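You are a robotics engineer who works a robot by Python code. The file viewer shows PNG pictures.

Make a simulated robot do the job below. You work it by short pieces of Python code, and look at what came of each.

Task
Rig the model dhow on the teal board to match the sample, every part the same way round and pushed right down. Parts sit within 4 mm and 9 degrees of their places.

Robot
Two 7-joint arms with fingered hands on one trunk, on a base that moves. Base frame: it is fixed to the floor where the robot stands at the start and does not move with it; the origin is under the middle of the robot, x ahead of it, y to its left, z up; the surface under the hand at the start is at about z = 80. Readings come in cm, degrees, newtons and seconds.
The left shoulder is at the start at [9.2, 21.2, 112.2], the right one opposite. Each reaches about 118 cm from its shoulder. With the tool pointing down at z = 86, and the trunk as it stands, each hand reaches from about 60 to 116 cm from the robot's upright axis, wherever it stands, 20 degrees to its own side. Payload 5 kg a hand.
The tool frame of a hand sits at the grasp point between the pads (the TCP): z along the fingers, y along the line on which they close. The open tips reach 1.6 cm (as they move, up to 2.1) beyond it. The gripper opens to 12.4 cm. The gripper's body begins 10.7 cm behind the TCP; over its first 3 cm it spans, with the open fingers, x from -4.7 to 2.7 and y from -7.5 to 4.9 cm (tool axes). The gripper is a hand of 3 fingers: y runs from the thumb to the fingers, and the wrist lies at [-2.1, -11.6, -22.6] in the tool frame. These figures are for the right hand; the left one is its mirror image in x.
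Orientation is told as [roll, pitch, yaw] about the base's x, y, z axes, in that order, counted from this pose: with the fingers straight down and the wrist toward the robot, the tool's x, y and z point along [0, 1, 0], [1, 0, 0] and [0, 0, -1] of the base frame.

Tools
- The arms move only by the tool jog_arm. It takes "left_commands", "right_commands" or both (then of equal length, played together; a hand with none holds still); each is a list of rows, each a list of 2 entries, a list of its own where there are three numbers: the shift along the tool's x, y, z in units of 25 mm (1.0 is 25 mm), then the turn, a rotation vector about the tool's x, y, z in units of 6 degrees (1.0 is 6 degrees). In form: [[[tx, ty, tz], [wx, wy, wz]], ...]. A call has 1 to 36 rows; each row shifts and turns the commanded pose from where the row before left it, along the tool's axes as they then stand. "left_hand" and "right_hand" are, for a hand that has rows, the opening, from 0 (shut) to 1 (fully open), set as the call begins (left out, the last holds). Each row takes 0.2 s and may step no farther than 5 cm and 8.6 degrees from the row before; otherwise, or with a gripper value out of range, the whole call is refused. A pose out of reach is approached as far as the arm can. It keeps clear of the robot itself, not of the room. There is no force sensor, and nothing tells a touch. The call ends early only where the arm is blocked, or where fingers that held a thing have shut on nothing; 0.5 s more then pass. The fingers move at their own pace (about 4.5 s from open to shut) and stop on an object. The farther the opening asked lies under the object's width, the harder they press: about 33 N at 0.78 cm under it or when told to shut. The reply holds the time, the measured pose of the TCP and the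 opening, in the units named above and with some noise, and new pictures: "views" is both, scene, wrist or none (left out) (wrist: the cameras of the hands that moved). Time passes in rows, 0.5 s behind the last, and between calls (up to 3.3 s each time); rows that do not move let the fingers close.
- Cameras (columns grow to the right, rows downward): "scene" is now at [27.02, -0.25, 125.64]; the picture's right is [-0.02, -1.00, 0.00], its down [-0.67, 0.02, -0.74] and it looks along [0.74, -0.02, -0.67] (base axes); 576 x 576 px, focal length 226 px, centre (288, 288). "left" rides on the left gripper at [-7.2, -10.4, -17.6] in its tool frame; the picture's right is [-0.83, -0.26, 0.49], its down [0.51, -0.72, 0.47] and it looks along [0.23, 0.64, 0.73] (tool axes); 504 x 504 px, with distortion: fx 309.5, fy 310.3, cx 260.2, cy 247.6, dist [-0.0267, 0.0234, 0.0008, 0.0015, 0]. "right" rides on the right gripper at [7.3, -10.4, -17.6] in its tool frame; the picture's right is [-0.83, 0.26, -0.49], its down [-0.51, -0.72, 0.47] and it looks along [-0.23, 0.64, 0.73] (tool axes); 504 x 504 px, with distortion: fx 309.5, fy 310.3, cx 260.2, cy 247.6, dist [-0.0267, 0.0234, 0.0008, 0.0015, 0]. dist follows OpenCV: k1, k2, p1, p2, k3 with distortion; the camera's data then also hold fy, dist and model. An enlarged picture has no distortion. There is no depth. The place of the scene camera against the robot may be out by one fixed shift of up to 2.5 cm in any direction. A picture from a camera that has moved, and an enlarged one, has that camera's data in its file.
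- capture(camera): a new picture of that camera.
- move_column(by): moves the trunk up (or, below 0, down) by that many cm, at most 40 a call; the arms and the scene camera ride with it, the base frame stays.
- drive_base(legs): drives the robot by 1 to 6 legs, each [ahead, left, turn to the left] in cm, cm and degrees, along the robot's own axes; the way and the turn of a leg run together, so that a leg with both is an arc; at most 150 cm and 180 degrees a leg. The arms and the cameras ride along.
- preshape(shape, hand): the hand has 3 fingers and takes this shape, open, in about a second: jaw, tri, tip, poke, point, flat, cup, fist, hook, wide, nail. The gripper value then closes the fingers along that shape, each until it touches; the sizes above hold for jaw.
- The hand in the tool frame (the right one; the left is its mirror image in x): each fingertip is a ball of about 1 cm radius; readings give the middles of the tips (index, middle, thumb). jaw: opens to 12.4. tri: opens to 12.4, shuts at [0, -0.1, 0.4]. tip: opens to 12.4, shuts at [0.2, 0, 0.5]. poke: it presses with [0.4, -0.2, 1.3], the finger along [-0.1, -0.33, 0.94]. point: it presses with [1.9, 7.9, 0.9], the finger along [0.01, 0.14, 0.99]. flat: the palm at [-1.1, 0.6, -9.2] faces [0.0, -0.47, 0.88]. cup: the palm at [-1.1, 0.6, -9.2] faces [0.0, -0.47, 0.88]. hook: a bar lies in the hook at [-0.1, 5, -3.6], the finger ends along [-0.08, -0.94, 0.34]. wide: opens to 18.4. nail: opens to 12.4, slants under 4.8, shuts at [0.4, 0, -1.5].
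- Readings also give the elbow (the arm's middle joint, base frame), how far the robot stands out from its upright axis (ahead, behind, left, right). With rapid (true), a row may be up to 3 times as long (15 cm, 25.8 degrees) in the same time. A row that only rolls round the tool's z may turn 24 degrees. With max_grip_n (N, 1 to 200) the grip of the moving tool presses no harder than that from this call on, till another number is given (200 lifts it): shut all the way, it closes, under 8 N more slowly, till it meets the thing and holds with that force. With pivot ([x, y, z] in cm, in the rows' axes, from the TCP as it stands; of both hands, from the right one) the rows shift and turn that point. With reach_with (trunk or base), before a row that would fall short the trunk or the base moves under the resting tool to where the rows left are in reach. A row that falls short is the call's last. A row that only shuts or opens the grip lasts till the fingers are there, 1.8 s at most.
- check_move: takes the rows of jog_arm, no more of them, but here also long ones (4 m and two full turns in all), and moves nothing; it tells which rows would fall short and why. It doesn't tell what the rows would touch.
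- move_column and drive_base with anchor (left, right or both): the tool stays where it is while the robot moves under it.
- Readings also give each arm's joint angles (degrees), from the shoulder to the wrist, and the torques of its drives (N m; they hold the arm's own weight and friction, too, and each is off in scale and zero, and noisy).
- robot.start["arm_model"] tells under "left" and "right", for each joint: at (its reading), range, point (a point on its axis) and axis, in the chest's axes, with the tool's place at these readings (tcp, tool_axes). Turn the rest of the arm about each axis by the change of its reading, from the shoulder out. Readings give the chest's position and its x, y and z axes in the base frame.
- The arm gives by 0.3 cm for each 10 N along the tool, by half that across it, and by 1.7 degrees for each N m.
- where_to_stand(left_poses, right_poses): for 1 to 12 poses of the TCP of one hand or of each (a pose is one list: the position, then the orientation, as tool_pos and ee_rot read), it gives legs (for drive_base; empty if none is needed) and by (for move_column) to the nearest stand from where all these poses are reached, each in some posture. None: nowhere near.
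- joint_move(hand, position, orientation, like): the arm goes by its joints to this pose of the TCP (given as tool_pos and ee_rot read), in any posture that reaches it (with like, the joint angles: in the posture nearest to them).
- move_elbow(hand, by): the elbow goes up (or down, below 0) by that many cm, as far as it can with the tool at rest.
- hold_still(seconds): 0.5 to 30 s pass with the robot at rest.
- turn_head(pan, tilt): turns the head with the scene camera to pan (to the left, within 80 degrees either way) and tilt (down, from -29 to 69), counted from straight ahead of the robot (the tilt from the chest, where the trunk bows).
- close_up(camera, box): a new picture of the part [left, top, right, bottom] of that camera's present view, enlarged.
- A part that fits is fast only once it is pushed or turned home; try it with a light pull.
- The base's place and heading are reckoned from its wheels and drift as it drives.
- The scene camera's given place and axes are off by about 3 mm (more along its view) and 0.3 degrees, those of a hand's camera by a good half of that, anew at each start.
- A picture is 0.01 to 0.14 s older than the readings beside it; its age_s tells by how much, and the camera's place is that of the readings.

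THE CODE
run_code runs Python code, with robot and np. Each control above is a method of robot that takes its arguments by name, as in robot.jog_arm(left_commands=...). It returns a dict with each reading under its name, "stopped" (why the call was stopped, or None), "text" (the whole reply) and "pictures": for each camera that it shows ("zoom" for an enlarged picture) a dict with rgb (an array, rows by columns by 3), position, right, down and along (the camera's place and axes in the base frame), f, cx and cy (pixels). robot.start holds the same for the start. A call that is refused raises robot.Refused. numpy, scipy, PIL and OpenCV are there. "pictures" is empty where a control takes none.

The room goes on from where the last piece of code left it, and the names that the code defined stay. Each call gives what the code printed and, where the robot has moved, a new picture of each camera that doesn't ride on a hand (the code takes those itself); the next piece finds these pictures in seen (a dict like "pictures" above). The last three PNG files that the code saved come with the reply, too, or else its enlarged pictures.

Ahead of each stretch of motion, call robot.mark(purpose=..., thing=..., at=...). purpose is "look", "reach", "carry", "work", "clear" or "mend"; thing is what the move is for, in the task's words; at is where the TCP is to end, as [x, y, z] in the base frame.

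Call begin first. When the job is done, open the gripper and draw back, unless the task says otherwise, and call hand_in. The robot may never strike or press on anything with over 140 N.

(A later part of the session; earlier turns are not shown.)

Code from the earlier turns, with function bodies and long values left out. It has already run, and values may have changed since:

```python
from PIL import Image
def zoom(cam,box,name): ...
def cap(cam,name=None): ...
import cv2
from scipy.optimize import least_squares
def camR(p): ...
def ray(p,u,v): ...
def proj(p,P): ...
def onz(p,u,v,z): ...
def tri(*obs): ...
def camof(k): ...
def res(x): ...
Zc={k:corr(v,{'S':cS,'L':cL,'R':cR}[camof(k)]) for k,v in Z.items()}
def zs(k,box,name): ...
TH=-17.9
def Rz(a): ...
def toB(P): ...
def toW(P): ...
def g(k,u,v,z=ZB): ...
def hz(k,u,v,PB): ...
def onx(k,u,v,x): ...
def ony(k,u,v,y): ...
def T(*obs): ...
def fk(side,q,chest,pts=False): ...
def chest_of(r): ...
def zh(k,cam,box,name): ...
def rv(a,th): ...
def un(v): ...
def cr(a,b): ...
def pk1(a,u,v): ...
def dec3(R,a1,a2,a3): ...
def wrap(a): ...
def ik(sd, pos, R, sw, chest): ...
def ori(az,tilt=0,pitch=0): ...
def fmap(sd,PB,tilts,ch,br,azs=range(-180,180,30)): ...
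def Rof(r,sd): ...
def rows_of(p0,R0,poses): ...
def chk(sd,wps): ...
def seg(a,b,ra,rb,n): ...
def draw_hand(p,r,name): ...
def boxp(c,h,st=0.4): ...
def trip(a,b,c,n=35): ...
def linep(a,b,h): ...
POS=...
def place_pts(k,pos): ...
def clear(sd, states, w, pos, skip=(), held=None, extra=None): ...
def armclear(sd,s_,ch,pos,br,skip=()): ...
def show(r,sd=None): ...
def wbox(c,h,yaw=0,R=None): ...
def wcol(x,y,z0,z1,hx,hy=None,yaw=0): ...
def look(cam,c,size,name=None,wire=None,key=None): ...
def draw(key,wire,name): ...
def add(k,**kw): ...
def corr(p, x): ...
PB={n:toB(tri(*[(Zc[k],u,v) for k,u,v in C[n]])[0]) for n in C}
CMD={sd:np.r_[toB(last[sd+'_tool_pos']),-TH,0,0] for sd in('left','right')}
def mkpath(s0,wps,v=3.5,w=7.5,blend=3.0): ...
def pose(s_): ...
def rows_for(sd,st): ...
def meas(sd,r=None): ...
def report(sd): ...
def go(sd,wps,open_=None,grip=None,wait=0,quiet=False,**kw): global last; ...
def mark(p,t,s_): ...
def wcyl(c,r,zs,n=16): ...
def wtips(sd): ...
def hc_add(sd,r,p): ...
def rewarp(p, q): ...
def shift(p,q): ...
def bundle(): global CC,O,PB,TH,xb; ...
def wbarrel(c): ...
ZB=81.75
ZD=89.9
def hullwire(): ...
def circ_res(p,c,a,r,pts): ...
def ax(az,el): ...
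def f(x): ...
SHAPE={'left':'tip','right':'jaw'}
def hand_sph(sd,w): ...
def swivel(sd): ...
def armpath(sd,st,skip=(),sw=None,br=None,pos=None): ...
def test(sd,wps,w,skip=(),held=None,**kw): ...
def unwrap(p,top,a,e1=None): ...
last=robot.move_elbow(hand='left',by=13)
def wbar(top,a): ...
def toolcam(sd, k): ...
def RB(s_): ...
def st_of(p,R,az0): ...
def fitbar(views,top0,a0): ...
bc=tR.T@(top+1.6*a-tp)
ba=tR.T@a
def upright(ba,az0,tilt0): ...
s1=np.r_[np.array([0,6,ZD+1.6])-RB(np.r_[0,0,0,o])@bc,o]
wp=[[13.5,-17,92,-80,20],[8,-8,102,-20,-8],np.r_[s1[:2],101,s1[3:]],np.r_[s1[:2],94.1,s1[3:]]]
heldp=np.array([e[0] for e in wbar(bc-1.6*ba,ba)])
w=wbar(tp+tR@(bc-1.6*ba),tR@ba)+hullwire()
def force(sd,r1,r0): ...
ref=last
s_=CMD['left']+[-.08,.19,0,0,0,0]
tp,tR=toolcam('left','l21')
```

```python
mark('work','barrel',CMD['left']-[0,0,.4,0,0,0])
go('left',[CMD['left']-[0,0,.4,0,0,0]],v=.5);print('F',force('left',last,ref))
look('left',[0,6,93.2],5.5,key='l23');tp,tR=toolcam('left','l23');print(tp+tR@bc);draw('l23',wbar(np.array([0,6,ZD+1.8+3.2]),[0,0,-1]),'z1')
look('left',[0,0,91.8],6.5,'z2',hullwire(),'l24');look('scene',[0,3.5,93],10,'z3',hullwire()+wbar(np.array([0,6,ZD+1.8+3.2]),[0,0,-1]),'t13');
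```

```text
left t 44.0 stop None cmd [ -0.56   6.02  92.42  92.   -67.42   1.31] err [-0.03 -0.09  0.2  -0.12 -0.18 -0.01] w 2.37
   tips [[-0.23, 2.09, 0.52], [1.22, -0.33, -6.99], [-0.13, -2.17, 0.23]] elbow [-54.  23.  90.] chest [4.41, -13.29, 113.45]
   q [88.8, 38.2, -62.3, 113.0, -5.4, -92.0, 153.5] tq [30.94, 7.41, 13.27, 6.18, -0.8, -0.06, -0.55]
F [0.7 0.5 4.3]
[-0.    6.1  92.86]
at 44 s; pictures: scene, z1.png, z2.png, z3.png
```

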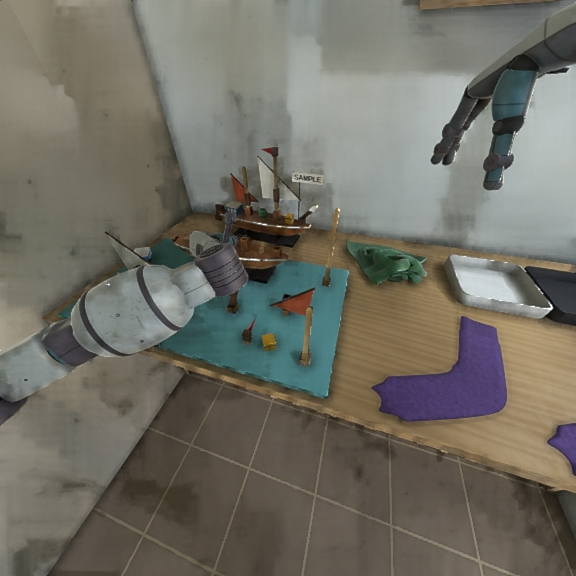

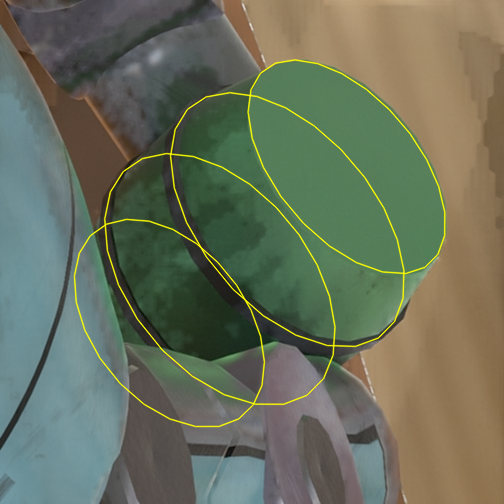

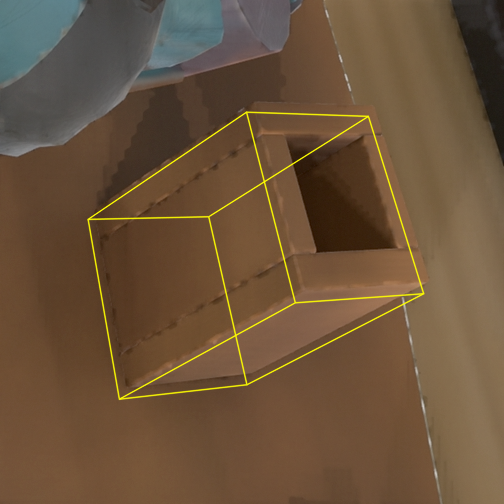

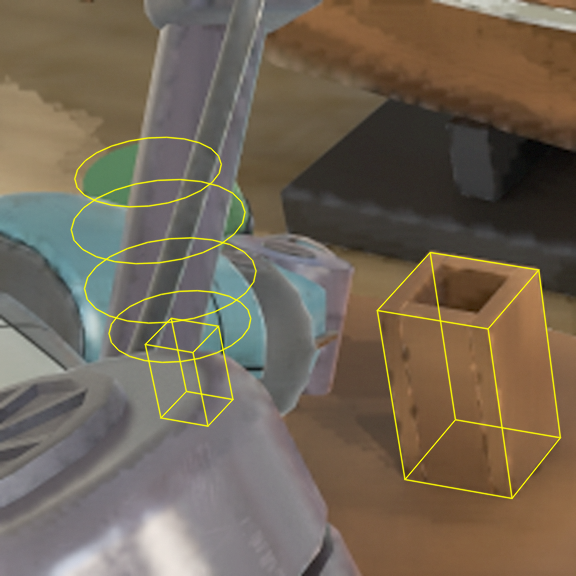

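```python
bc2=bc-0.33*ba
t_=least_squares(lambda x:(RB([0,0,0,10,x[0],0])@ba)[2:],[22]).x[0];o=np.array([10,t_,0])
cL_=np.array([-23,4,ZB+1.42]);s2=np.r_[cL_-RB(np.r_[0,0,0,o])@bc2,o];print(s2)
wp=[CMD['left']+[0,0,8,0,0,0],np.r_[-20,4,99,25,5,0],s2+[0,0,7,0,0,0],s2+[0,0,.7,0,0,0]]
test('left',wp,2.6,['barrel'],held=heldp,blend=4)
for t in(22,0,-30,-55):
    s_=np.r_[s2[:3],10,t,0];print(t,clear('left',[s_],4.2,POS,['barrel']),armpath('left',[s_],sw=-32))
for az in(-15,0,15):
    s_=np.array([0,5.75,91.9,az,35,0]);print(az,clear('left',[s_],3.5,POS,['barrel']),armpath('left',[s_],sw=-32))
```

```text
[-23.21   4.35  83.66  10.    22.58   0.  ]
23 rows; every row is in reach {'table': 1.1, 'held-table': 0.7, 'hull': 0.5, 'held-hull': 0.5, 'rudder': 3.2} 
   arm ('swivel', (-25, -25, -25, -25), array([  84.,   47.,  -53.,  131.,   28., -105.,   42.]), array([-61.,  28.,  92.]), {})
22 {'table': 0.4, 'rudder': 2.8} ('swivel', (-32, -32, -32, -32), array([  77.,   44.,  -45.,  131.,   24., -107.,   36.]), array([-61.,  25.,  87.]), {})
0 {'table': 0.5, 'rudder': 2.4} ('swivel', (-32, -32, -32, -32), array([ 70.,  50., -33., 130.,  42., -90.,  43.]), array([-68.,  28.,  88.]), {})
-30 {'table': 0.6, 'rudder': 2.0} ('swivel', (-32, -32, -32, -32), array([ 54.,  54., -17., 124.,  66., -67.,  42.]), array([-76.,  28.,  86.]), {})
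-55 {'table': 0.7, 'rudder': 2.3} ('swivel', (-32, -32, -32, -32), array([ 44.,  53., -10., 116.,  89., -52.,  32.]), array([-81.,  26.,  84.]), {})
-15 {'hull': 0.5} ('swivel', (-32, -32, -32, -32), array([ 96.,  32., -52., 102.,  27., -87.,   4.]), array([-48.,  21.,  94.]), {})
0 {'hull': 0.5} ('swivel', (-32, -32, -32, -32), array([ 98.,  28., -54.,  98.,  20., -97.,  15.]), array([-45.,  18.,  95.]), {})
15 {'hull': 0.5} ('swivel', (-32, -32, -32, -32), array([ 100.,   23.,  -56.,   93.,   15., -106.,   24.]), array([-42.,  16.,  96.]), {})
at 44 s; pictures: scene
```

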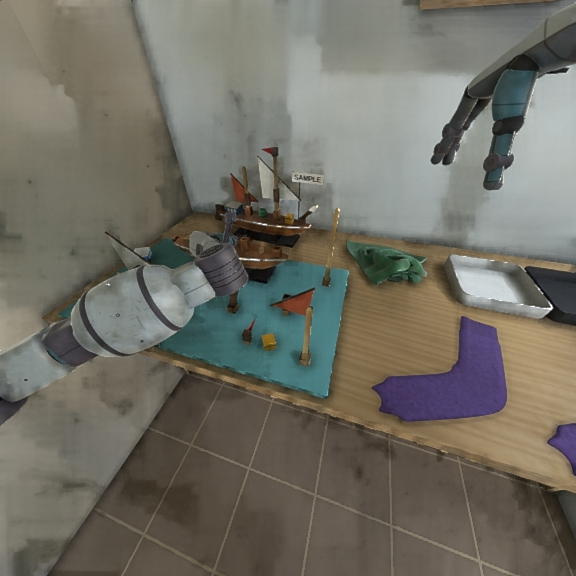

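```python
s2=s2+[0,-1.3,0,0,0,0];cL_=cL_+[0,-1.3,0]
mark('mend','barrel',s2)
wp=[CMD['left']+[0,0,8,0,0,0],np.r_[-20,3,99,25,5,0],s2+[0,0,7,0,0,0],s2+[0,0,.05,0,0,0]]
go('left',wp,blend=4);print(swivel('left'))
look('left',cL_,6.5,key='l23');tp,tR=toolcam('left','l23');w=wbar(tp+tR@(bc2-1.6*ba),tR@ba);print(tp+tR@bc2);draw('l23',w,'z1')
look('scene',cL_,9,'z2',w,'t13');draw('t13',None,'z3')
```

```text
left t 49.0 stop None cmd [-23.21   3.05  83.71  10.    22.58   0.  ] err [ 0.05  0.08 -0.13  0.18 -0.28  0.  ] w 2.42
   tips [[-0.21, 2.2, 0.53], [1.19, -0.32, -6.85], [-0.06, -2.36, 0.35]] elbow [-59.  31. 102.] chest [4.59, -13.41, 113.27]
   q [105.4, 52.3, -78.7, 131.3, 36.3, -97.6, 57.0] tq [28.98, 6.37, 15.16, 3.66, -1.32, -0.06, -0.2]
-8
[-22.94   2.81  83.14]
at 49 s; pictures: scene, z1.png, z2.png, z3.png
```

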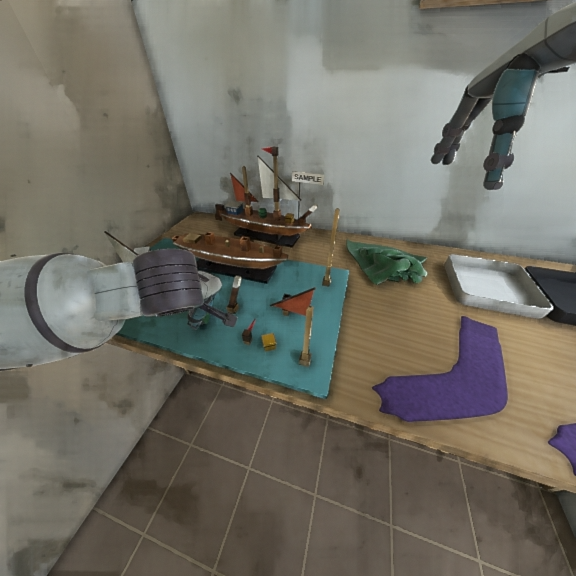

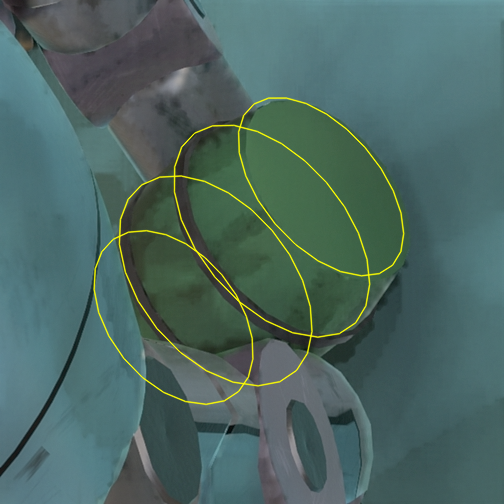

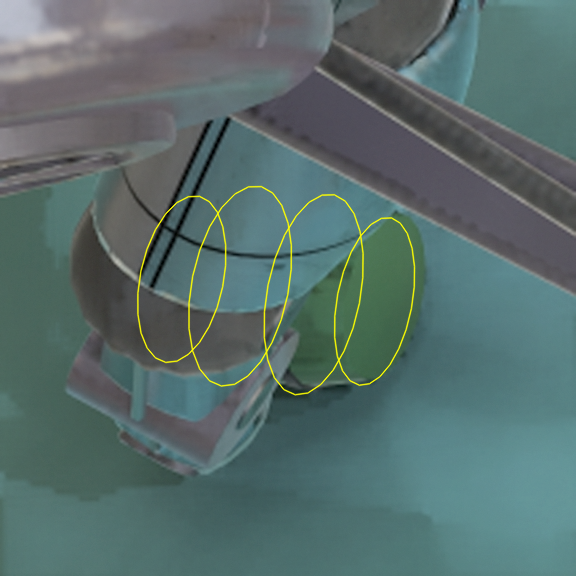

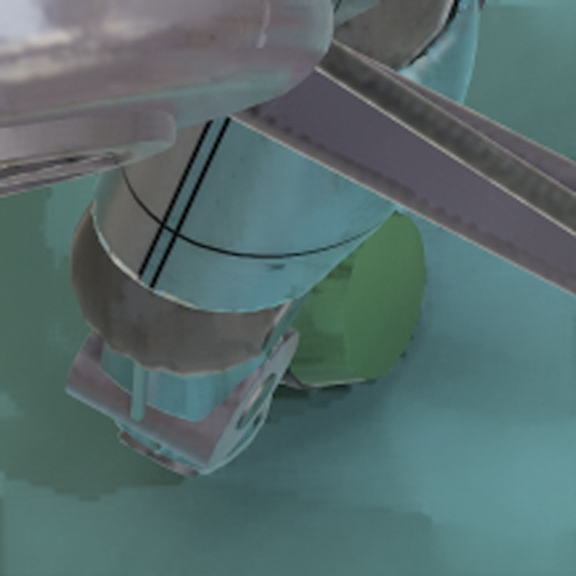

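```python
go('left',[],open_=4.1,wait=1,quiet=True)
cc=np.array([-22.98,2.78,83.2]);TIP=np.array([-.08,0,.42])
wp=[np.r_[cc-RB([0,0,0,10,t,0])@TIP,10,t,0] for t in(0,-26,-52)]
print(armpath('left',mkpath(CMD['left'],wp)))
go('left',wp,blend=10);print(swivel('left'))
w=wbar(cc-1.6*ax(100,0),ax(100,0))+wtips('left')
look('left',cc,7,'z1',w,'l23');look('scene',cc,9,'z2',w,'t13');
```

```text
('swivel', (-8, -8, -8, -8), array([ 64.,  71., -42., 118.,  96., -31.,  35.]), array([-80.,  33.,  98.]), {})
left t 53.8 stop None cmd [-23.05   3.15  83.4   10.   -52.     0.  ] err [ 0.1   0.05  0.14 -0.12 -0.1  -0.2 ] w 4.05
   tips [[-0.1, 3.1, 0.51], [1.29, -0.42, -5.73], [0.0, -3.26, 0.45]] elbow [-79.  34. 103.] chest [4.55, -13.45, 113.31]
   q [82.9, 74.9, -64.7, 117.8, 102.3, -24.1, 32.2] tq [22.29, 19.29, 16.6, 4.66, 0.22, 1.33, -0.24]
0
at 54 s; pictures: scene, z1.png, z2.png
```

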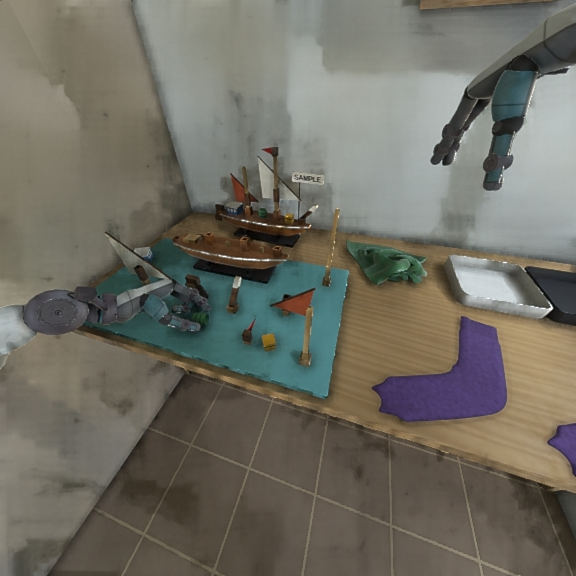

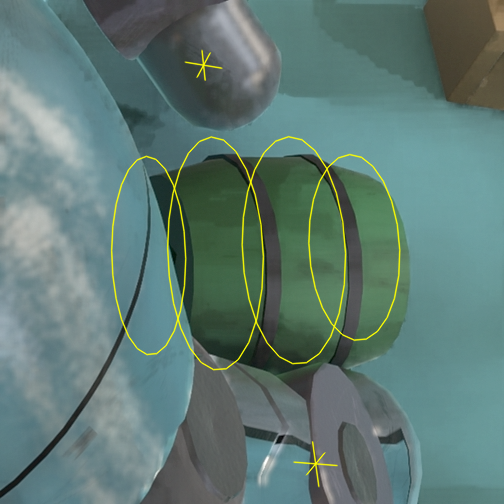

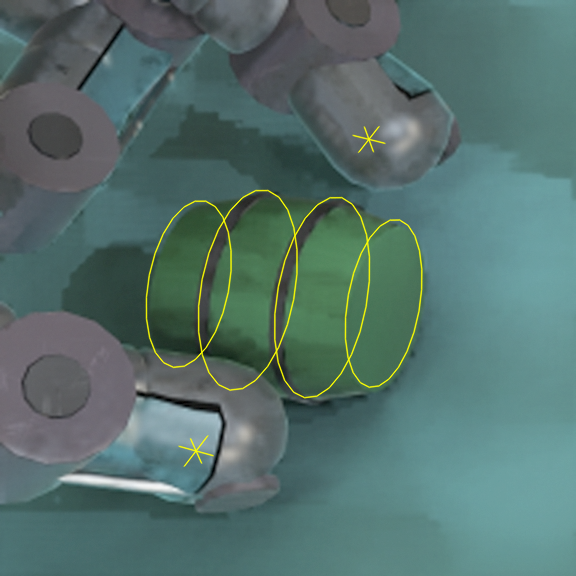

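```python
go('left',[CMD['left']+[-.1,0,-.2,0,0,0]],open_=0,grip=10,v=1,wait=7)
look('left',cc,7,'z1',wtips('left'),'l25');look('scene',cc,9,'z2',wtips('left'),'t14');
```

```text
left t 55.8 stop None cmd [-23.15   3.15  83.2   10.   -52.     0.  ] err [ 0.14  0.01 -0.03 -0.12 -0.1   0.  ] w 2.46
   tips [[-0.18, 1.96, 0.47], [1.31, -0.47, -6.81], [0.02, -2.35, 0.3]] elbow [-79.  34. 103.] chest [4.54, -13.44, 113.31]
   q [82.6, 74.9, -64.8, 117.8, 102.3, -23.8, 31.9] tq [22.03, 19.59, 16.76, 4.87, 0.35, 1.3, -0.31]
at 56 s; pictures: scene, z1.png, z2.png
```

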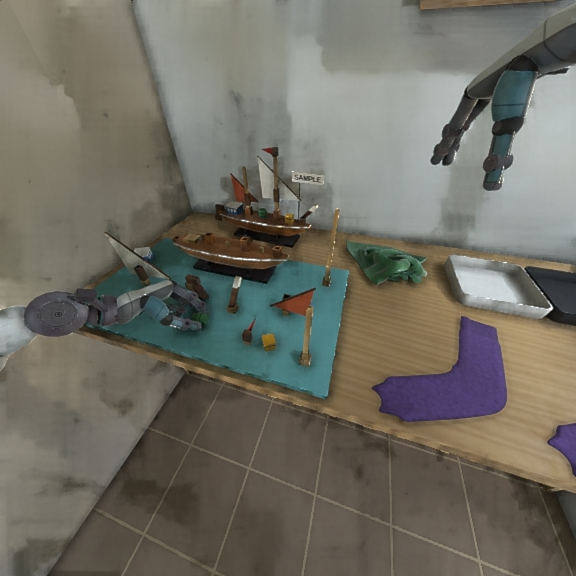

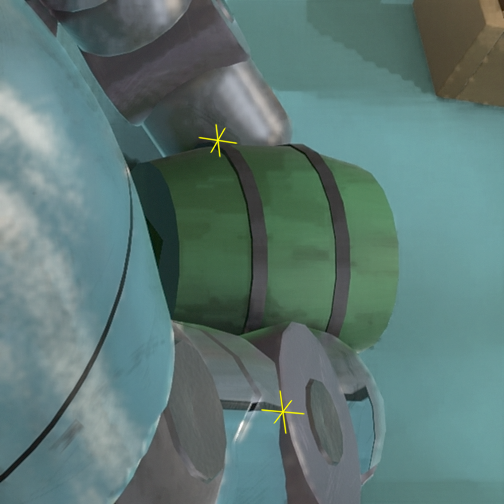

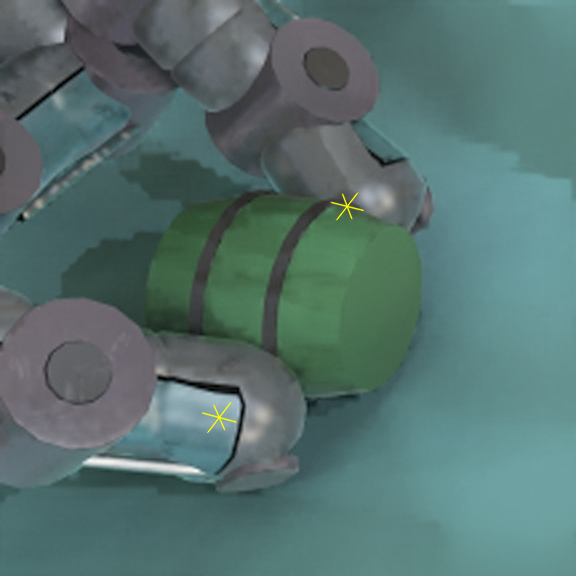

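```python
p=look('left',cc+1.6*ax(100,0),3.6,key='l26')
im=p['rgb'].astype(float);Image.fromarray(np.clip((im/110)**.7*255,0,255).astype(np.uint8)).save('z1.png')
p=Zc['l23'];im=cv2.resize(p['rgb'][140:380,60:300],(504,504),interpolation=cv2.INTER_CUBIC).astype(float);Image.fromarray(np.clip((im/110)**.7*255,0,255).astype(np.uint8)).save('z2.png')
```

```text
at 56 s; pictures: z1.png, z2.png
```

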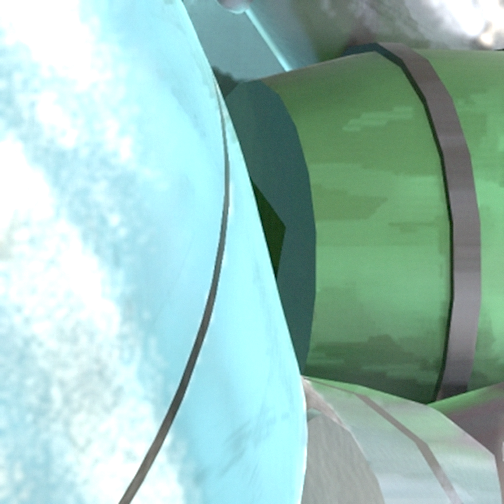

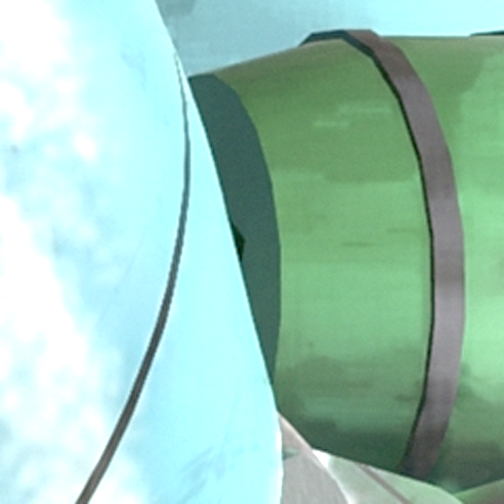

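```python
top,a=fitbar([('l25',[[(365,168),(383,185),(394,215),(399,255),(396,300),(383,335)],[(297,146),(318,160),(333,190),(342,230),(342,280),(335,325)],[(228,147),(243,165),(255,200),(260,245),(258,295),(252,328)],[(155,165),(168,182),(177,215),(179,255),(177,295)]]),
('t14',[[(343,330),(347,285),(362,245),(385,223),(408,230),(420,265),(419,315),(405,360),(385,387),(360,387),(346,365)],[(325,203),(300,228),(280,268),(270,315),(269,348)],[(255,195),(228,217),(207,255),(197,300),(196,328)],[(185,207),(162,233),(149,275),(147,315)]])],cc-1.6*ax(100,0),ax(100,0))
print(top,a,top+1.6*a);bot=top+3.2*a
ey=un(ax(10,0)-a*(a@ax(10,0)));ez=np.cross(ey,a)
def onpl(k,u,v,P,n):
    o,d=ray(Zc[k],u,v);o=toB(o);d=d@Rz(TH);return o+d*((P-o)@n)/(d@n)
Q=np.array([[(onpl('l26',u,v,bot,a)-bot)@e for e in(ey,ez)] for u,v in[(285,231),(254,180),(277,278),(316,250),(300,130),(310,340),(262,82)]]);print(ez,Q,np.linalg.norm(Q,axis=1))
print([np.degrees(np.arctan2(*(Q[i]-Q[0])[::-1])) for i in(1,2)],np.degrees(np.arctan2(Q[0,1],Q[0,0])))
tp,tR=toolcam('left','l25');print(tR.T@(top+1.6*a-tp),tR.T@a)
```

```text
rms 0.871729854939992 [ 0.08 -0.01  0.  ]
[-22.87   1.21  83.19] [-0.14  0.99 -0.01] [-23.09   2.79  83.17]
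[-0.    0.01  1.  ] [[-0.19  0.68]
 [ 0.44  0.37]
 [-0.38  0.38]
 [-0.61  1.09]
 [ 0.23  1.3 ]
 [-1.05  0.67]
 [ 0.93  0.88]] [0.71 0.58 0.54 1.25 1.32 1.25 1.28]
[np.float64(-25.982055046255095), np.float64(-121.68035528346728)] 105.9151198035822
[-0.18 -0.13  0.27] [ 0.63  0.03 -0.78]
at 56 s; pictures: none, as the robot has not moved
```

```python
cc=np.array([-23.15,2.7,83.1]);TIP=np.array([-.08,-.1,.42])
wp=[np.r_[cc-RB([0,0,0,9,t,0])@TIP+[0,0,dz],9,t,0] for t,dz in((-25,.1),(0,.15),(25,.15),(48,.12))];print(wp)
test('left',wp,3.5,['barrel'],blend=10)
for az in(29,-61):
    s_=np.array([0,6.2,91.8,az,-42,0]);print(az,clear('left',[s_],3.2,POS,['barrel']),armpath('left',[s_],sw=-10))
p=look('scene',top,3.6,'z1',key='t15')
```

```text
[array([-23.09,   2.96,  83.55,   9.  , -25.  ,   0.  ]), array([-23.06,   2.79,  83.67,   9.  ,   0.  ,   0.  ]), array([-23.03,   2.61,  83.66,   9.  ,  25.  ,   0.  ]), array([-23.01,   2.46,  83.56,   9.  ,  48.  ,   0.  ])]
16 rows; every row is in reach {'table': 0.3, 'rudder': 2.3, 'bowsprit': 0.5} 
   arm ('swivel', (1, 1, 9, 9), array([ 125.,   39., -108.,  129.,   32., -111.,   62.]), array([-48.,  25., 111.]), {})
29 {'hull': -0.3} ('swivel', (-10, -10, -10, -10), array([107.,  53., -72.,  99.,  65., -43.,  75.]), array([-59.,  31., 104.]), {})
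-61 {'hull': -0.4} ('NO IK at', array([  0. ,   6.2,  91.8, -61. , -42. ,   0. ]))
at 56 s; pictures: scene, z1.png
```

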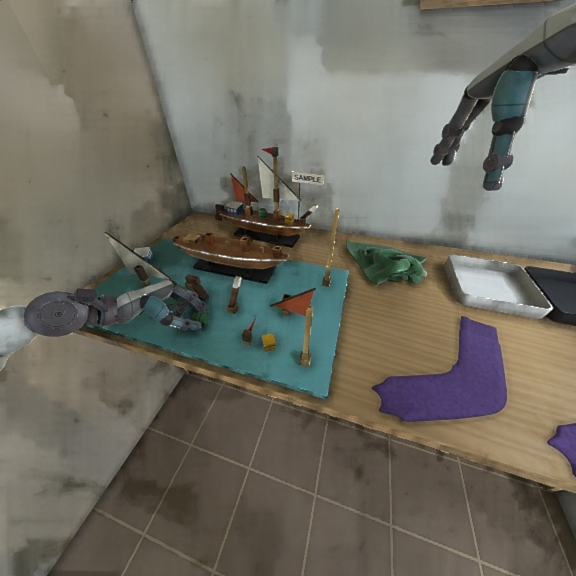

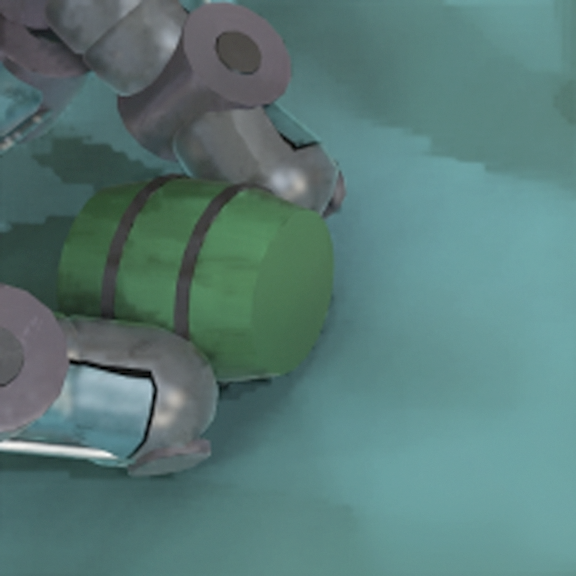

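```python
tp,tR=toolcam('left','l18')
for n,u,v,x in(('iDIP',450,326,-1.55),('iPIP',507,263,-1.9),('mDIP',302,146,.2),('tIP',129,268,-1.5)): print(n,tR.T@(onpl('t12',u,v,tp+tR[:,0]*x,tR[:,0])-tp))
def hand_sph(sd,w):
    S=[];tip=SHAPE[sd]=='tip'
    for x in((0.15,) if tip else(0.85,-1.6)):
        xb_=1.3 if x>0 else -1.6;dip=(x*.8+xb_*.2,w/2+2.0-w*.06,-1.5);pip=((x+xb_)/2,3.3+w*0.22,-3.9)
        S+=seg((x,w/2+1,.5),dip,1.05,1.25,3)+seg(dip,pip,1.25,1.45,3)+seg(pip,(xb_,3.6,-8.5),1.45,1.5,4)
    if tip: S+=seg((-1.3,-.45,-5.7),(-1.4,.9,-4.3),1,1.2,3)+seg((-1.4,.9,-4.3),(-1.6,3.3,-4.2),1.2,1.4,3)+seg((-1.6,3.3,-4.2),(-1.6,3.6,-8.5),1.4,1.5,4)
    mid=(0.3,-3.0-w*0.15,-5.4);ip=(0.05,-w/2-2.2+w*.07,-2.1)
    S+=seg((0,-w/2-1.1,.35),ip,1.15,1.6,3)+seg(ip,mid,1.6,1.5,4)+seg(mid,(0.8,-3.2,-11.5),1.7,2.0,5)
    for dx in(-1.7,0,1.7): S+=seg((-0.5+dx,2.8,-9.3),(-1.7+dx*.5,-6.2,-16.2),1.7,2.3,6)
    S+=[[-2.1,-8.3,-18.2,3.6],[-2.1,-11.6,-22.6,5],[7.3,-10.9,-18.2,2.6],[3.5,-10,-19,2]]
    S=np.array(S,float)
    if sd=='left':S[:,0]*=-1
    return S
for t in(40,48,55):
    print(t,clear('left',[np.r_[cc-RB([0,0,0,9,t,0])@TIP+[0,0,.12],9,t,0]],3.4,POS,['barrel']),[clear('left',[np.r_[np.array([0,6,ZD+1.7+dz])-RB([0,0,0,29,t-90,0])@TIP,29,t-90,0]],3.2,POS,['barrel']) for dz in(0,.5)])
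print([ony('h2',u,v,-3.6) for u,v in[(266,467),(266,433),(318,201),(341,80),(357,50)]],g('h2',174,530,ZB),g('h2',282,554,ZB))
```

```text
iDIP [-1.55  3.51 -1.5 ]
iPIP [-1.9   4.46 -4.37]
mDIP [ 0.2   0.04 -4.91]
tIP [-1.5  -3.35 -2.5 ]
40 {'table': 0.4, 'bowsprit': 1.2} [{'hull': -1.1}, {'hull': -0.6}]
48 {'table': 0.4, 'bowsprit': 0.5} [{'hull': -0.5}, {'hull': 0.0}]
55 {'table': 0.4, 'crate': 3.6, 'bowsprit': -0.2, 'flag': 3.0} [{'hull': 0.0}, {'hull': 0.5}]
[array([-17.41,  -3.6 ,  83.31]), array([-17.38,  -3.6 ,  84.25]), array([-13.97,  -3.6 ,  87.27]), array([-12.46,  -3.6 ,  89.1 ]), array([-11.36,  -3.6 ,  88.95])] [-18.2   -1.94  81.75] [-18.16  -4.14  81.75]
at 56 s; pictures: none, as the robot has not moved
```

```python
go('left',[],open_=3.5,wait=1,quiet=True)
look('left',cc+1.0*ax(100,0),5,'z3',key='l27')
go('left',wp,blend=10);print(swivel('left'))
w=wbar(top,a)+wtips('left')
look('left',cc,7,'z1',w,'l23');look('scene',cc+[2,-2,1],14,'z2',w,'t13');
```

```text
left t 61.0 stop None cmd [-23.01   2.46  83.56   9.    48.     0.  ] err [ 0.13 -0.03  0.06 -0.12  0.2  -0.1 ] w 3.55
   tips [[-0.07, 2.71, 0.57], [1.4, -0.38, -5.7], [-0.01, -2.86, 0.28]] elbow [-49.  26. 106.] chest [4.46, -13.42, 113.35]
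   q [115.6, 40.2, -97.7, 128.8, 26.3, -115.3, 54.4] tq [32.4, 1.64, 14.26, 4.09, -1.5, -0.74, -0.15]
1
at 61 s; pictures: scene, z3.png, z1.png, z2.png
```

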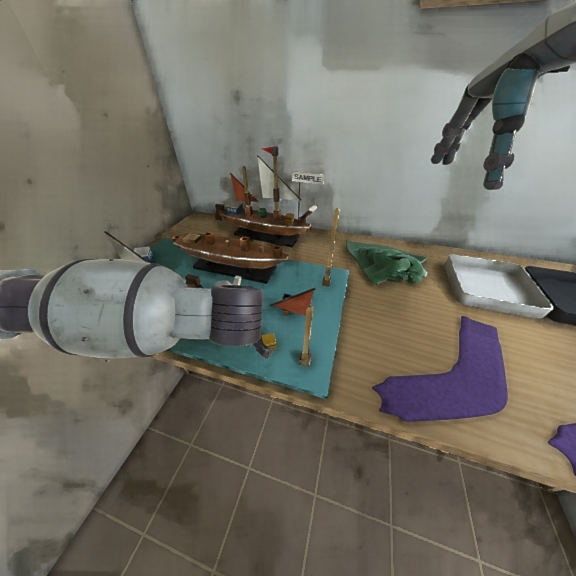

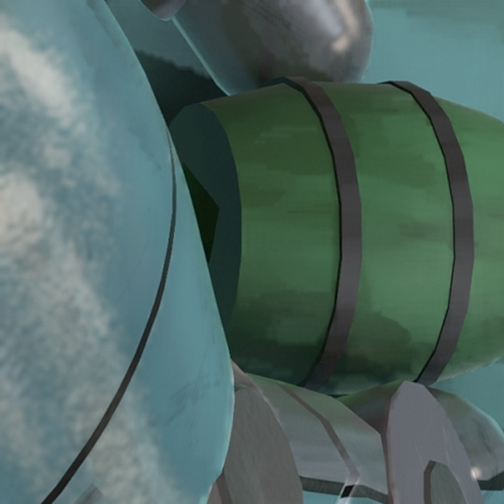

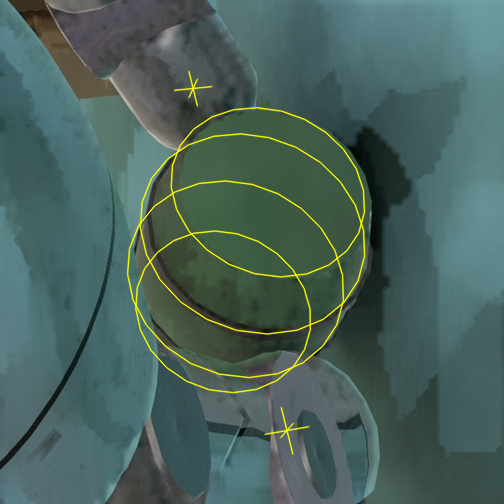

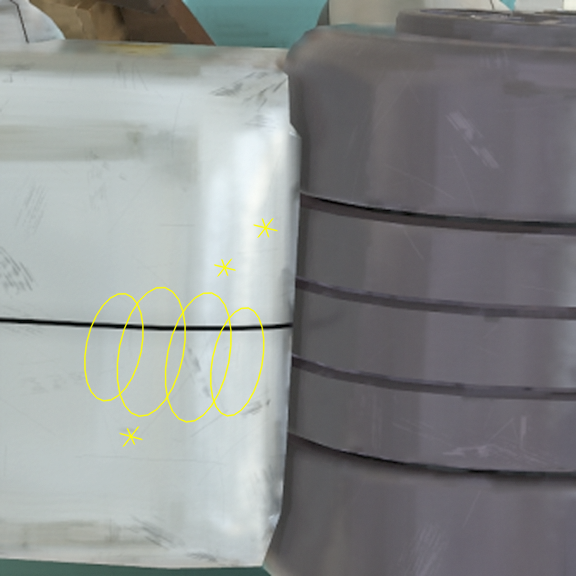

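```python
go('left',[CMD['left']+[-.03,0,-.1,0,0,0]],open_=0,grip=11,v=1,wait=7)
look('left',cc,5,'z1',None,'l28');
```

```text
left t 62.8 stop None cmd [-23.04   2.46  83.46   9.    48.     0.  ] err [ 0.01  0.03 -0.07 -0.12 -0.1  -0.1 ] w 2.57
   tips [[-0.29, 1.97, 0.57], [1.18, -0.38, -6.77], [0.07, -2.45, 0.26]] elbow [-49.  26. 106.] chest [4.46, -13.44, 113.35]
   q [115.4, 40.3, -97.7, 128.8, 26.2, -115.3, 54.4] tq [33.04, 1.78, 14.81, 4.02, -1.41, -0.7, -0.15]
at 63 s; pictures: scene, z1.png
```

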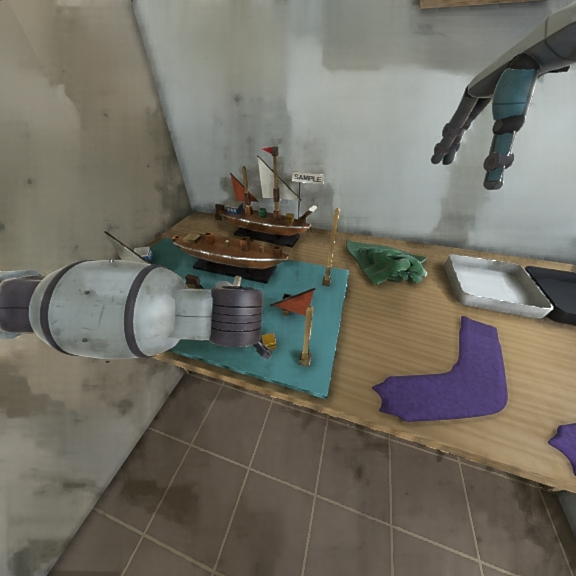

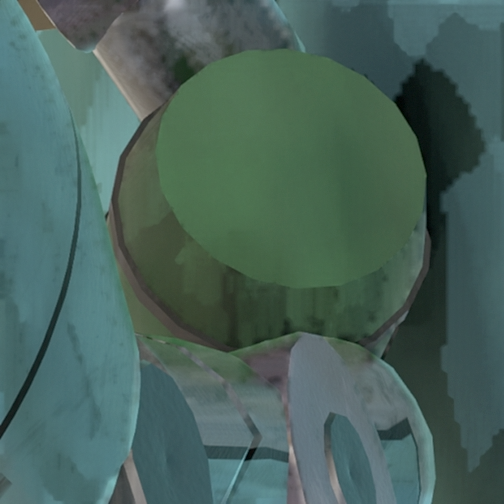

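```python
RIM=[(157,145),(163,113),(182,83),(212,60),(250,49),(292,49),(335,62),(372,82),(402,111),(421,148),(427,186),(421,222),(401,255),(370,276),(333,287),(290,286),(248,273),(208,250),(179,219),(161,183)]
top2,a2=fitbar([('l28',[RIM,[(160,108),(127,152),(116,200),(124,255),(160,308),(210,343),(378,340),(410,300),(427,255)]])],top,a)
print(top2,a2,top2+1.6*a2)
cam=toB(Zc['l28']['position']);d=un(top2-cam);top2=top2+d*((top-top2)@d)*.7
tp,tR=toolcam('left','l28');bc=tR.T@(top2+1.6*a2-tp);ba=tR.T@a2;print(bc,ba)
o=upright(ba,29,-42);s1=np.r_[np.array([0,6,ZD+1.6])-RB(np.r_[0,0,0,o])@bc,o];print(s1)
heldp=np.array([e[0] for e in wbar(bc-1.6*ba,ba)])
wp=[CMD['left']+[0,1,13,3,-25,0],np.r_[-3,6,99,s1[3:]],s1+[0,0,5.5,0,0,0],s1+[0,0,2.5,0,0,0]]
test('left',wp,2.6,['barrel'],held=heldp,blend=5)
```

```text
rms 0.8746141577652723 []
[-22.91   1.23  82.96] [-0.11  0.99 -0.01] [-23.09   2.81  82.94]
[-0.16 -0.06  0.57] [0.66 0.04 0.75]
[ -0.18   6.47  91.82  29.   -41.31   2.51]
17 rows; every row is in reach {'table': 1.4, 'held-table': 0.8, 'hull': 1.8, 'held-hull': 0.9, 'bowsprit': 1.4} 
   arm ('swivel', (5, 5, 5, 5), array([129.,  54., -98.,  98.,  75., -36.,  79.]), array([-59.,  32., 114.]), {})
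at 63 s; pictures: scene
```

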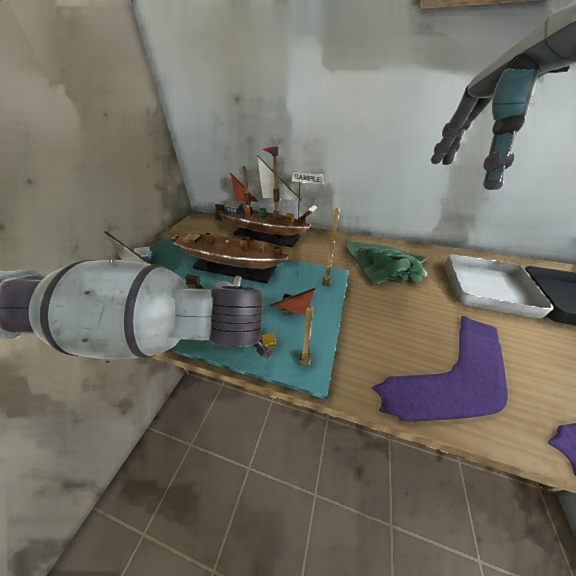

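```python
from scipy.ndimage import map_coordinates,gaussian_filter
def rimphase(k,c,e1,e2,name):
    p=Zc[k];th=np.radians(np.arange(0,360,1.));rr=np.arange(1.2,1.42,.003)
    P=c+rr[:,None,None]*(np.outer(np.cos(th),e1)+np.outer(np.sin(th),e2))[None]
    uv=proj(p,toW(P.reshape(-1,3)))-.5
    I=np.stack([map_coordinates(p['rgb'][...,j].astype(float),[uv[:,1],uv[:,0]],order=1).reshape(len(rr),-1) for j in range(3)],-1)
    G=np.linalg.norm(gaussian_filter(I,(3,1,0),order=(1,0,0),mode='nearest'),axis=2);e=rr[G.argmax(0)];wt=np.minimum(G.max(0),np.median(G.max(0)))
    e=np.clip(e-gaussian_filter(e,9,mode='wrap'),-.02,.02)
    print([(n,round(float(abs(F))*1e3,1),round(float(np.degrees(np.angle(F))/n%(360/n)),1)) for n in(16,18,20,22,24) for F in[(wt*e*np.exp(1j*n*th)).sum()/wt.sum()]])
ey2=un(ax(10,0)-a2*(a2@ax(10,0)));ez2=np.cross(ey2,a2)
rimphase('l28',top2,ey2,ez2,'z1');rimphase('l15',np.array([25.69,4.7,91.36]),np.array([1.,0,0]),np.array([0,1.,0]),'z2')
print(np.degrees(np.arctan2(*(PB['scNA']-PB['scNF'])[1::-1]))-90, np.degrees(np.arctan2(*(RB(s1)@tR.T@ey2)[1::-1])))
```

```text
[(16, 1.0, 9.5), (18, 0.5, 13.2), (20, 3.0, 4.6), (22, 0.7, 14.5), (24, 0.8, 1.7)]
[(16, 1.1, 13.0), (18, 0.6, 0.5), (20, 2.0, 13.6), (22, 0.9, 8.6), (24, 0.3, 0.3)]
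-7.658050757033948 28.820578722612154
at 63 s; pictures: none, as the robot has not moved
```

```python
o=upright(ba,31.5,-42);s1=np.r_[np.array([0,6,ZD+1.6])-RB(np.r_[0,0,0,o])@bc,o]
wp=[CMD['left']+[0,1,13,3,-25,0],np.r_[-3,6,99,s1[3:]],s1+[0,0,5.5,0,0,0],s1+[0,0,2.5,0,0,0]]
mark('carry','barrel',s1)
go('left',wp,blend=5);print(swivel('left'))
look('left',[0,6,94.5],5.5,key='l21');tp,tR=toolcam('left','l21');w=wbar(tp+tR@(bc-1.6*ba),tR@ba)+hullwire();print(tp+tR@bc,tR@ba);draw('l21',w,'z1')
look('left',[0,2,91.5],9,'z2',w,'l24');look('scene',[0,5,92.5],9,'z3',w,'t13');
```

```text
left t 66.7 stop None cmd [ -0.2    6.47  94.32  31.5  -41.31   2.51] err [ 0.23 -0.06  0.2  -0.12 -0.19  0.09] w 2.57
   tips [[-0.29, 1.97, 0.57], [1.26, -0.26, -7.13], [0.07, -2.45, 0.26]] elbow [-58.  30. 101.] chest [4.48, -13.45, 113.4]
   q [100.4, 50.4, -59.1, 99.5, 63.4, -54.1, 74.6] tq [37.55, 9.5, 17.84, 4.83, -0.5, 1.31, -0.3]
-19
[ 0.25  5.76 94.12] [ 0. -0. -1.]
at 67 s; pictures: scene, z1.png, z2.png, z3.png
```

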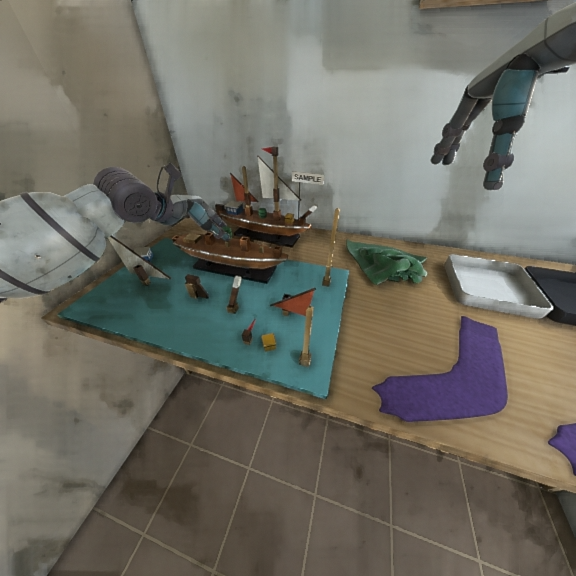

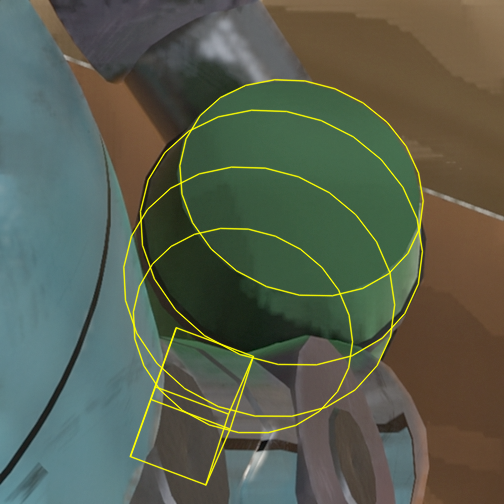

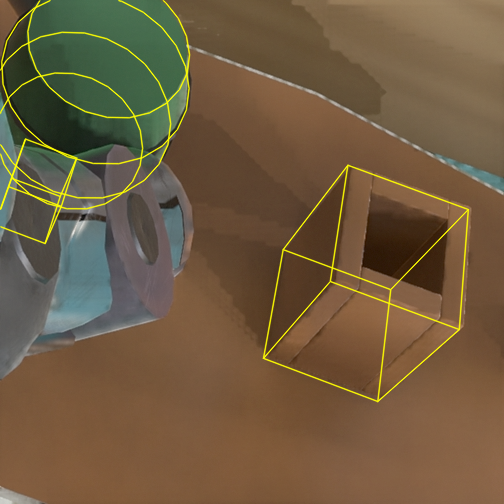

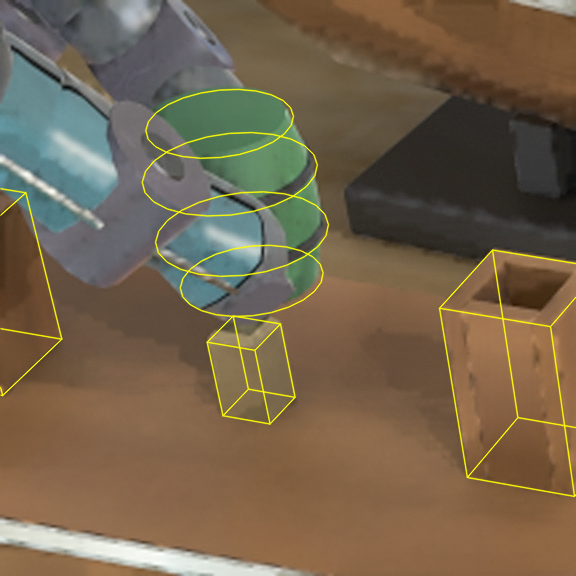

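```python
ref=last
s_=CMD['left']+[-.2,.17,0,0,0,0]
go('left',[s_+[0,0,-.4,0,0,0],s_+[0,0,-1.6,0,0,0]],v=.6,blend=.2);print('F',force('left',last,ref))
look('left',[0,6,93],5.5,key='l21');tp,tR=toolcam('left','l21');w=wbar(tp+tR@(bc-1.6*ba),tR@ba)+hullwire();print(tp+tR@bc,tR@ba);draw('l21',w,'z1')
look('scene',[0,8,93],12,'z3',w,'t13');
```

```text
left t 68.2 stop None cmd [ -0.4    6.64  92.72  31.5  -41.31   2.51] err [ 0.21 -0.04  0.14 -0.12 -0.19  0.09] w 2.63
   tips [[-0.29, 1.97, 0.57], [1.2, -0.25, -7.11], [-0.1, -2.33, 0.29]] elbow [-59.  30. 100.] chest [4.45, -13.44, 113.4]
   q [99.0, 50.7, -59.1, 99.5, 62.6, -52.9, 74.4] tq [36.48, 9.12, 17.71, 4.61, -0.46, 1.5, -0.34]
F [-1.3  0.7  0.5]
[ 0.02  5.98 92.53] [ 0. -0. -1.]
at 68 s; pictures: scene, z1.png, z3.png
```

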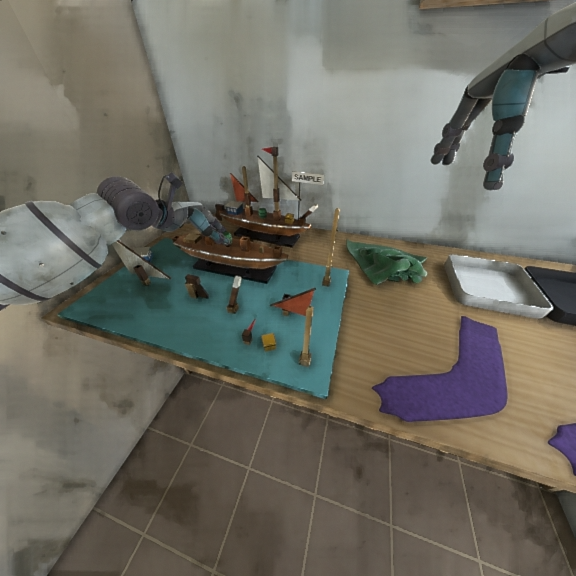

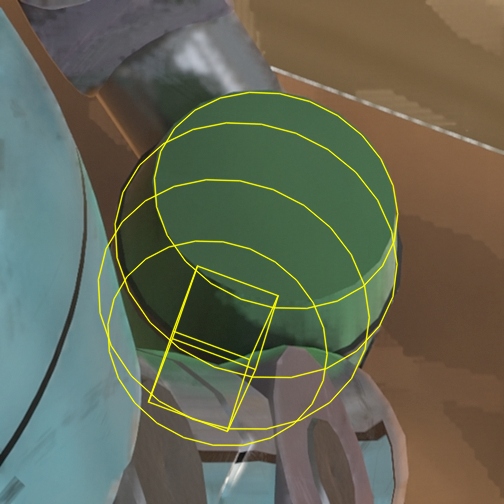

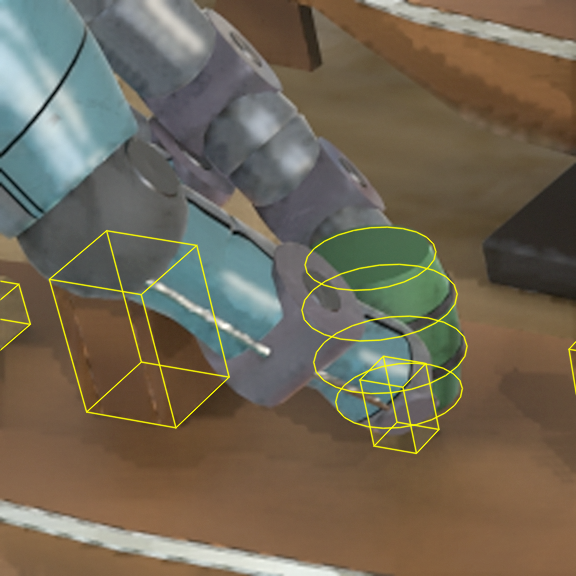

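```python
mark('work','barrel',CMD['left']-[0,0,1.2,0,0,0])
go('left',[CMD['left']+[0,0,-1.2,0,0,0]],v=.6);print('F',force('left',last,ref))
look('left',[0,6,92],5.5,key='l21');tp,tR=toolcam('left','l21');w=wbar(np.array([0,6,ZD+3.2]),[0,0,-1])+hullwire();print(tp+tR@bc,tR@ba);draw('l21',w,'z1')
look('scene',[0,6,92],9,'z3',w,'t13');
```

```text
left t 69.5 stop None cmd [ -0.4    6.64  91.52  31.5  -41.31   2.51] err [ 0.1   0.07  0.78 -0.22  0.31 -0.91] w 2.63
   tips [[-0.29, 1.97, 0.57], [1.25, -0.27, -7.04], [-0.1, -2.33, 0.29]] elbow [-59.  30. 100.] chest [4.39, -13.37, 113.38]
   q [98.4, 50.7, -59.2, 99.7, 61.5, -52.4, 74.2] tq [26.9, 11.06, 10.56, 3.61, 0.13, -0.92, -0.27]
F [ 2.8  1.5 10.1]
[-0.15  6.09 92.04] [ 0.01  0.01 -1.  ]
at 70 s; pictures: scene, z1.png, z3.png
```

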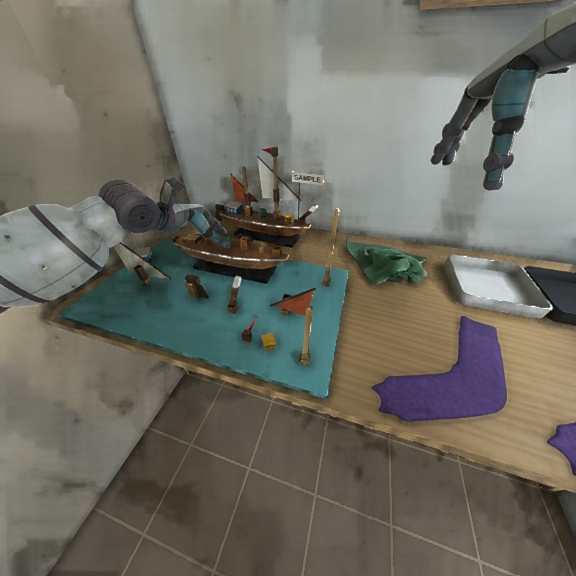

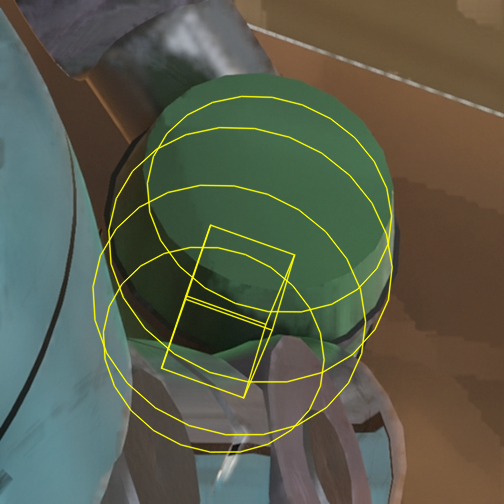

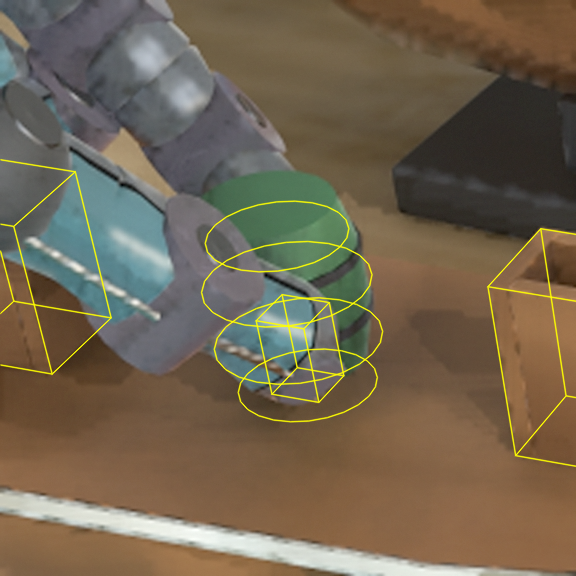

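```python
go('left',[CMD['left']+[0,0,.85,0,0,0]],open_=4.0,v=.8,wait=3);print('F',force('left',last,ref))
w=wbar(np.array([0,6,ZD+3.2]),[0,0,-1])+hullwire()
look('left',[0,6,92],5.5,'z1',w,key='l21');look('scene',[0,6,92],9,'z3',w,'t13');
```

```text
left t 71.2 stop None cmd [ -0.4    6.64  92.37  31.5  -41.31   2.51] err [ 0.05 -0.06  0.15 -0.12  0.01 -0.31] w 4.12
   tips [[-0.05, 3.02, 0.51], [1.26, -0.39, -5.13], [-0.01, -3.06, 0.31]] elbow [-59.  30.  99.] chest [4.44, -13.35, 113.37]
   q [98.6, 50.6, -58.9, 99.7, 62.1, -52.8, 74.5] tq [34.23, 10.08, 15.59, 4.27, -0.49, 0.87, -0.29]
F [-1.1  0.4  3.2]
at 71 s; pictures: scene, z1.png, z3.png
```

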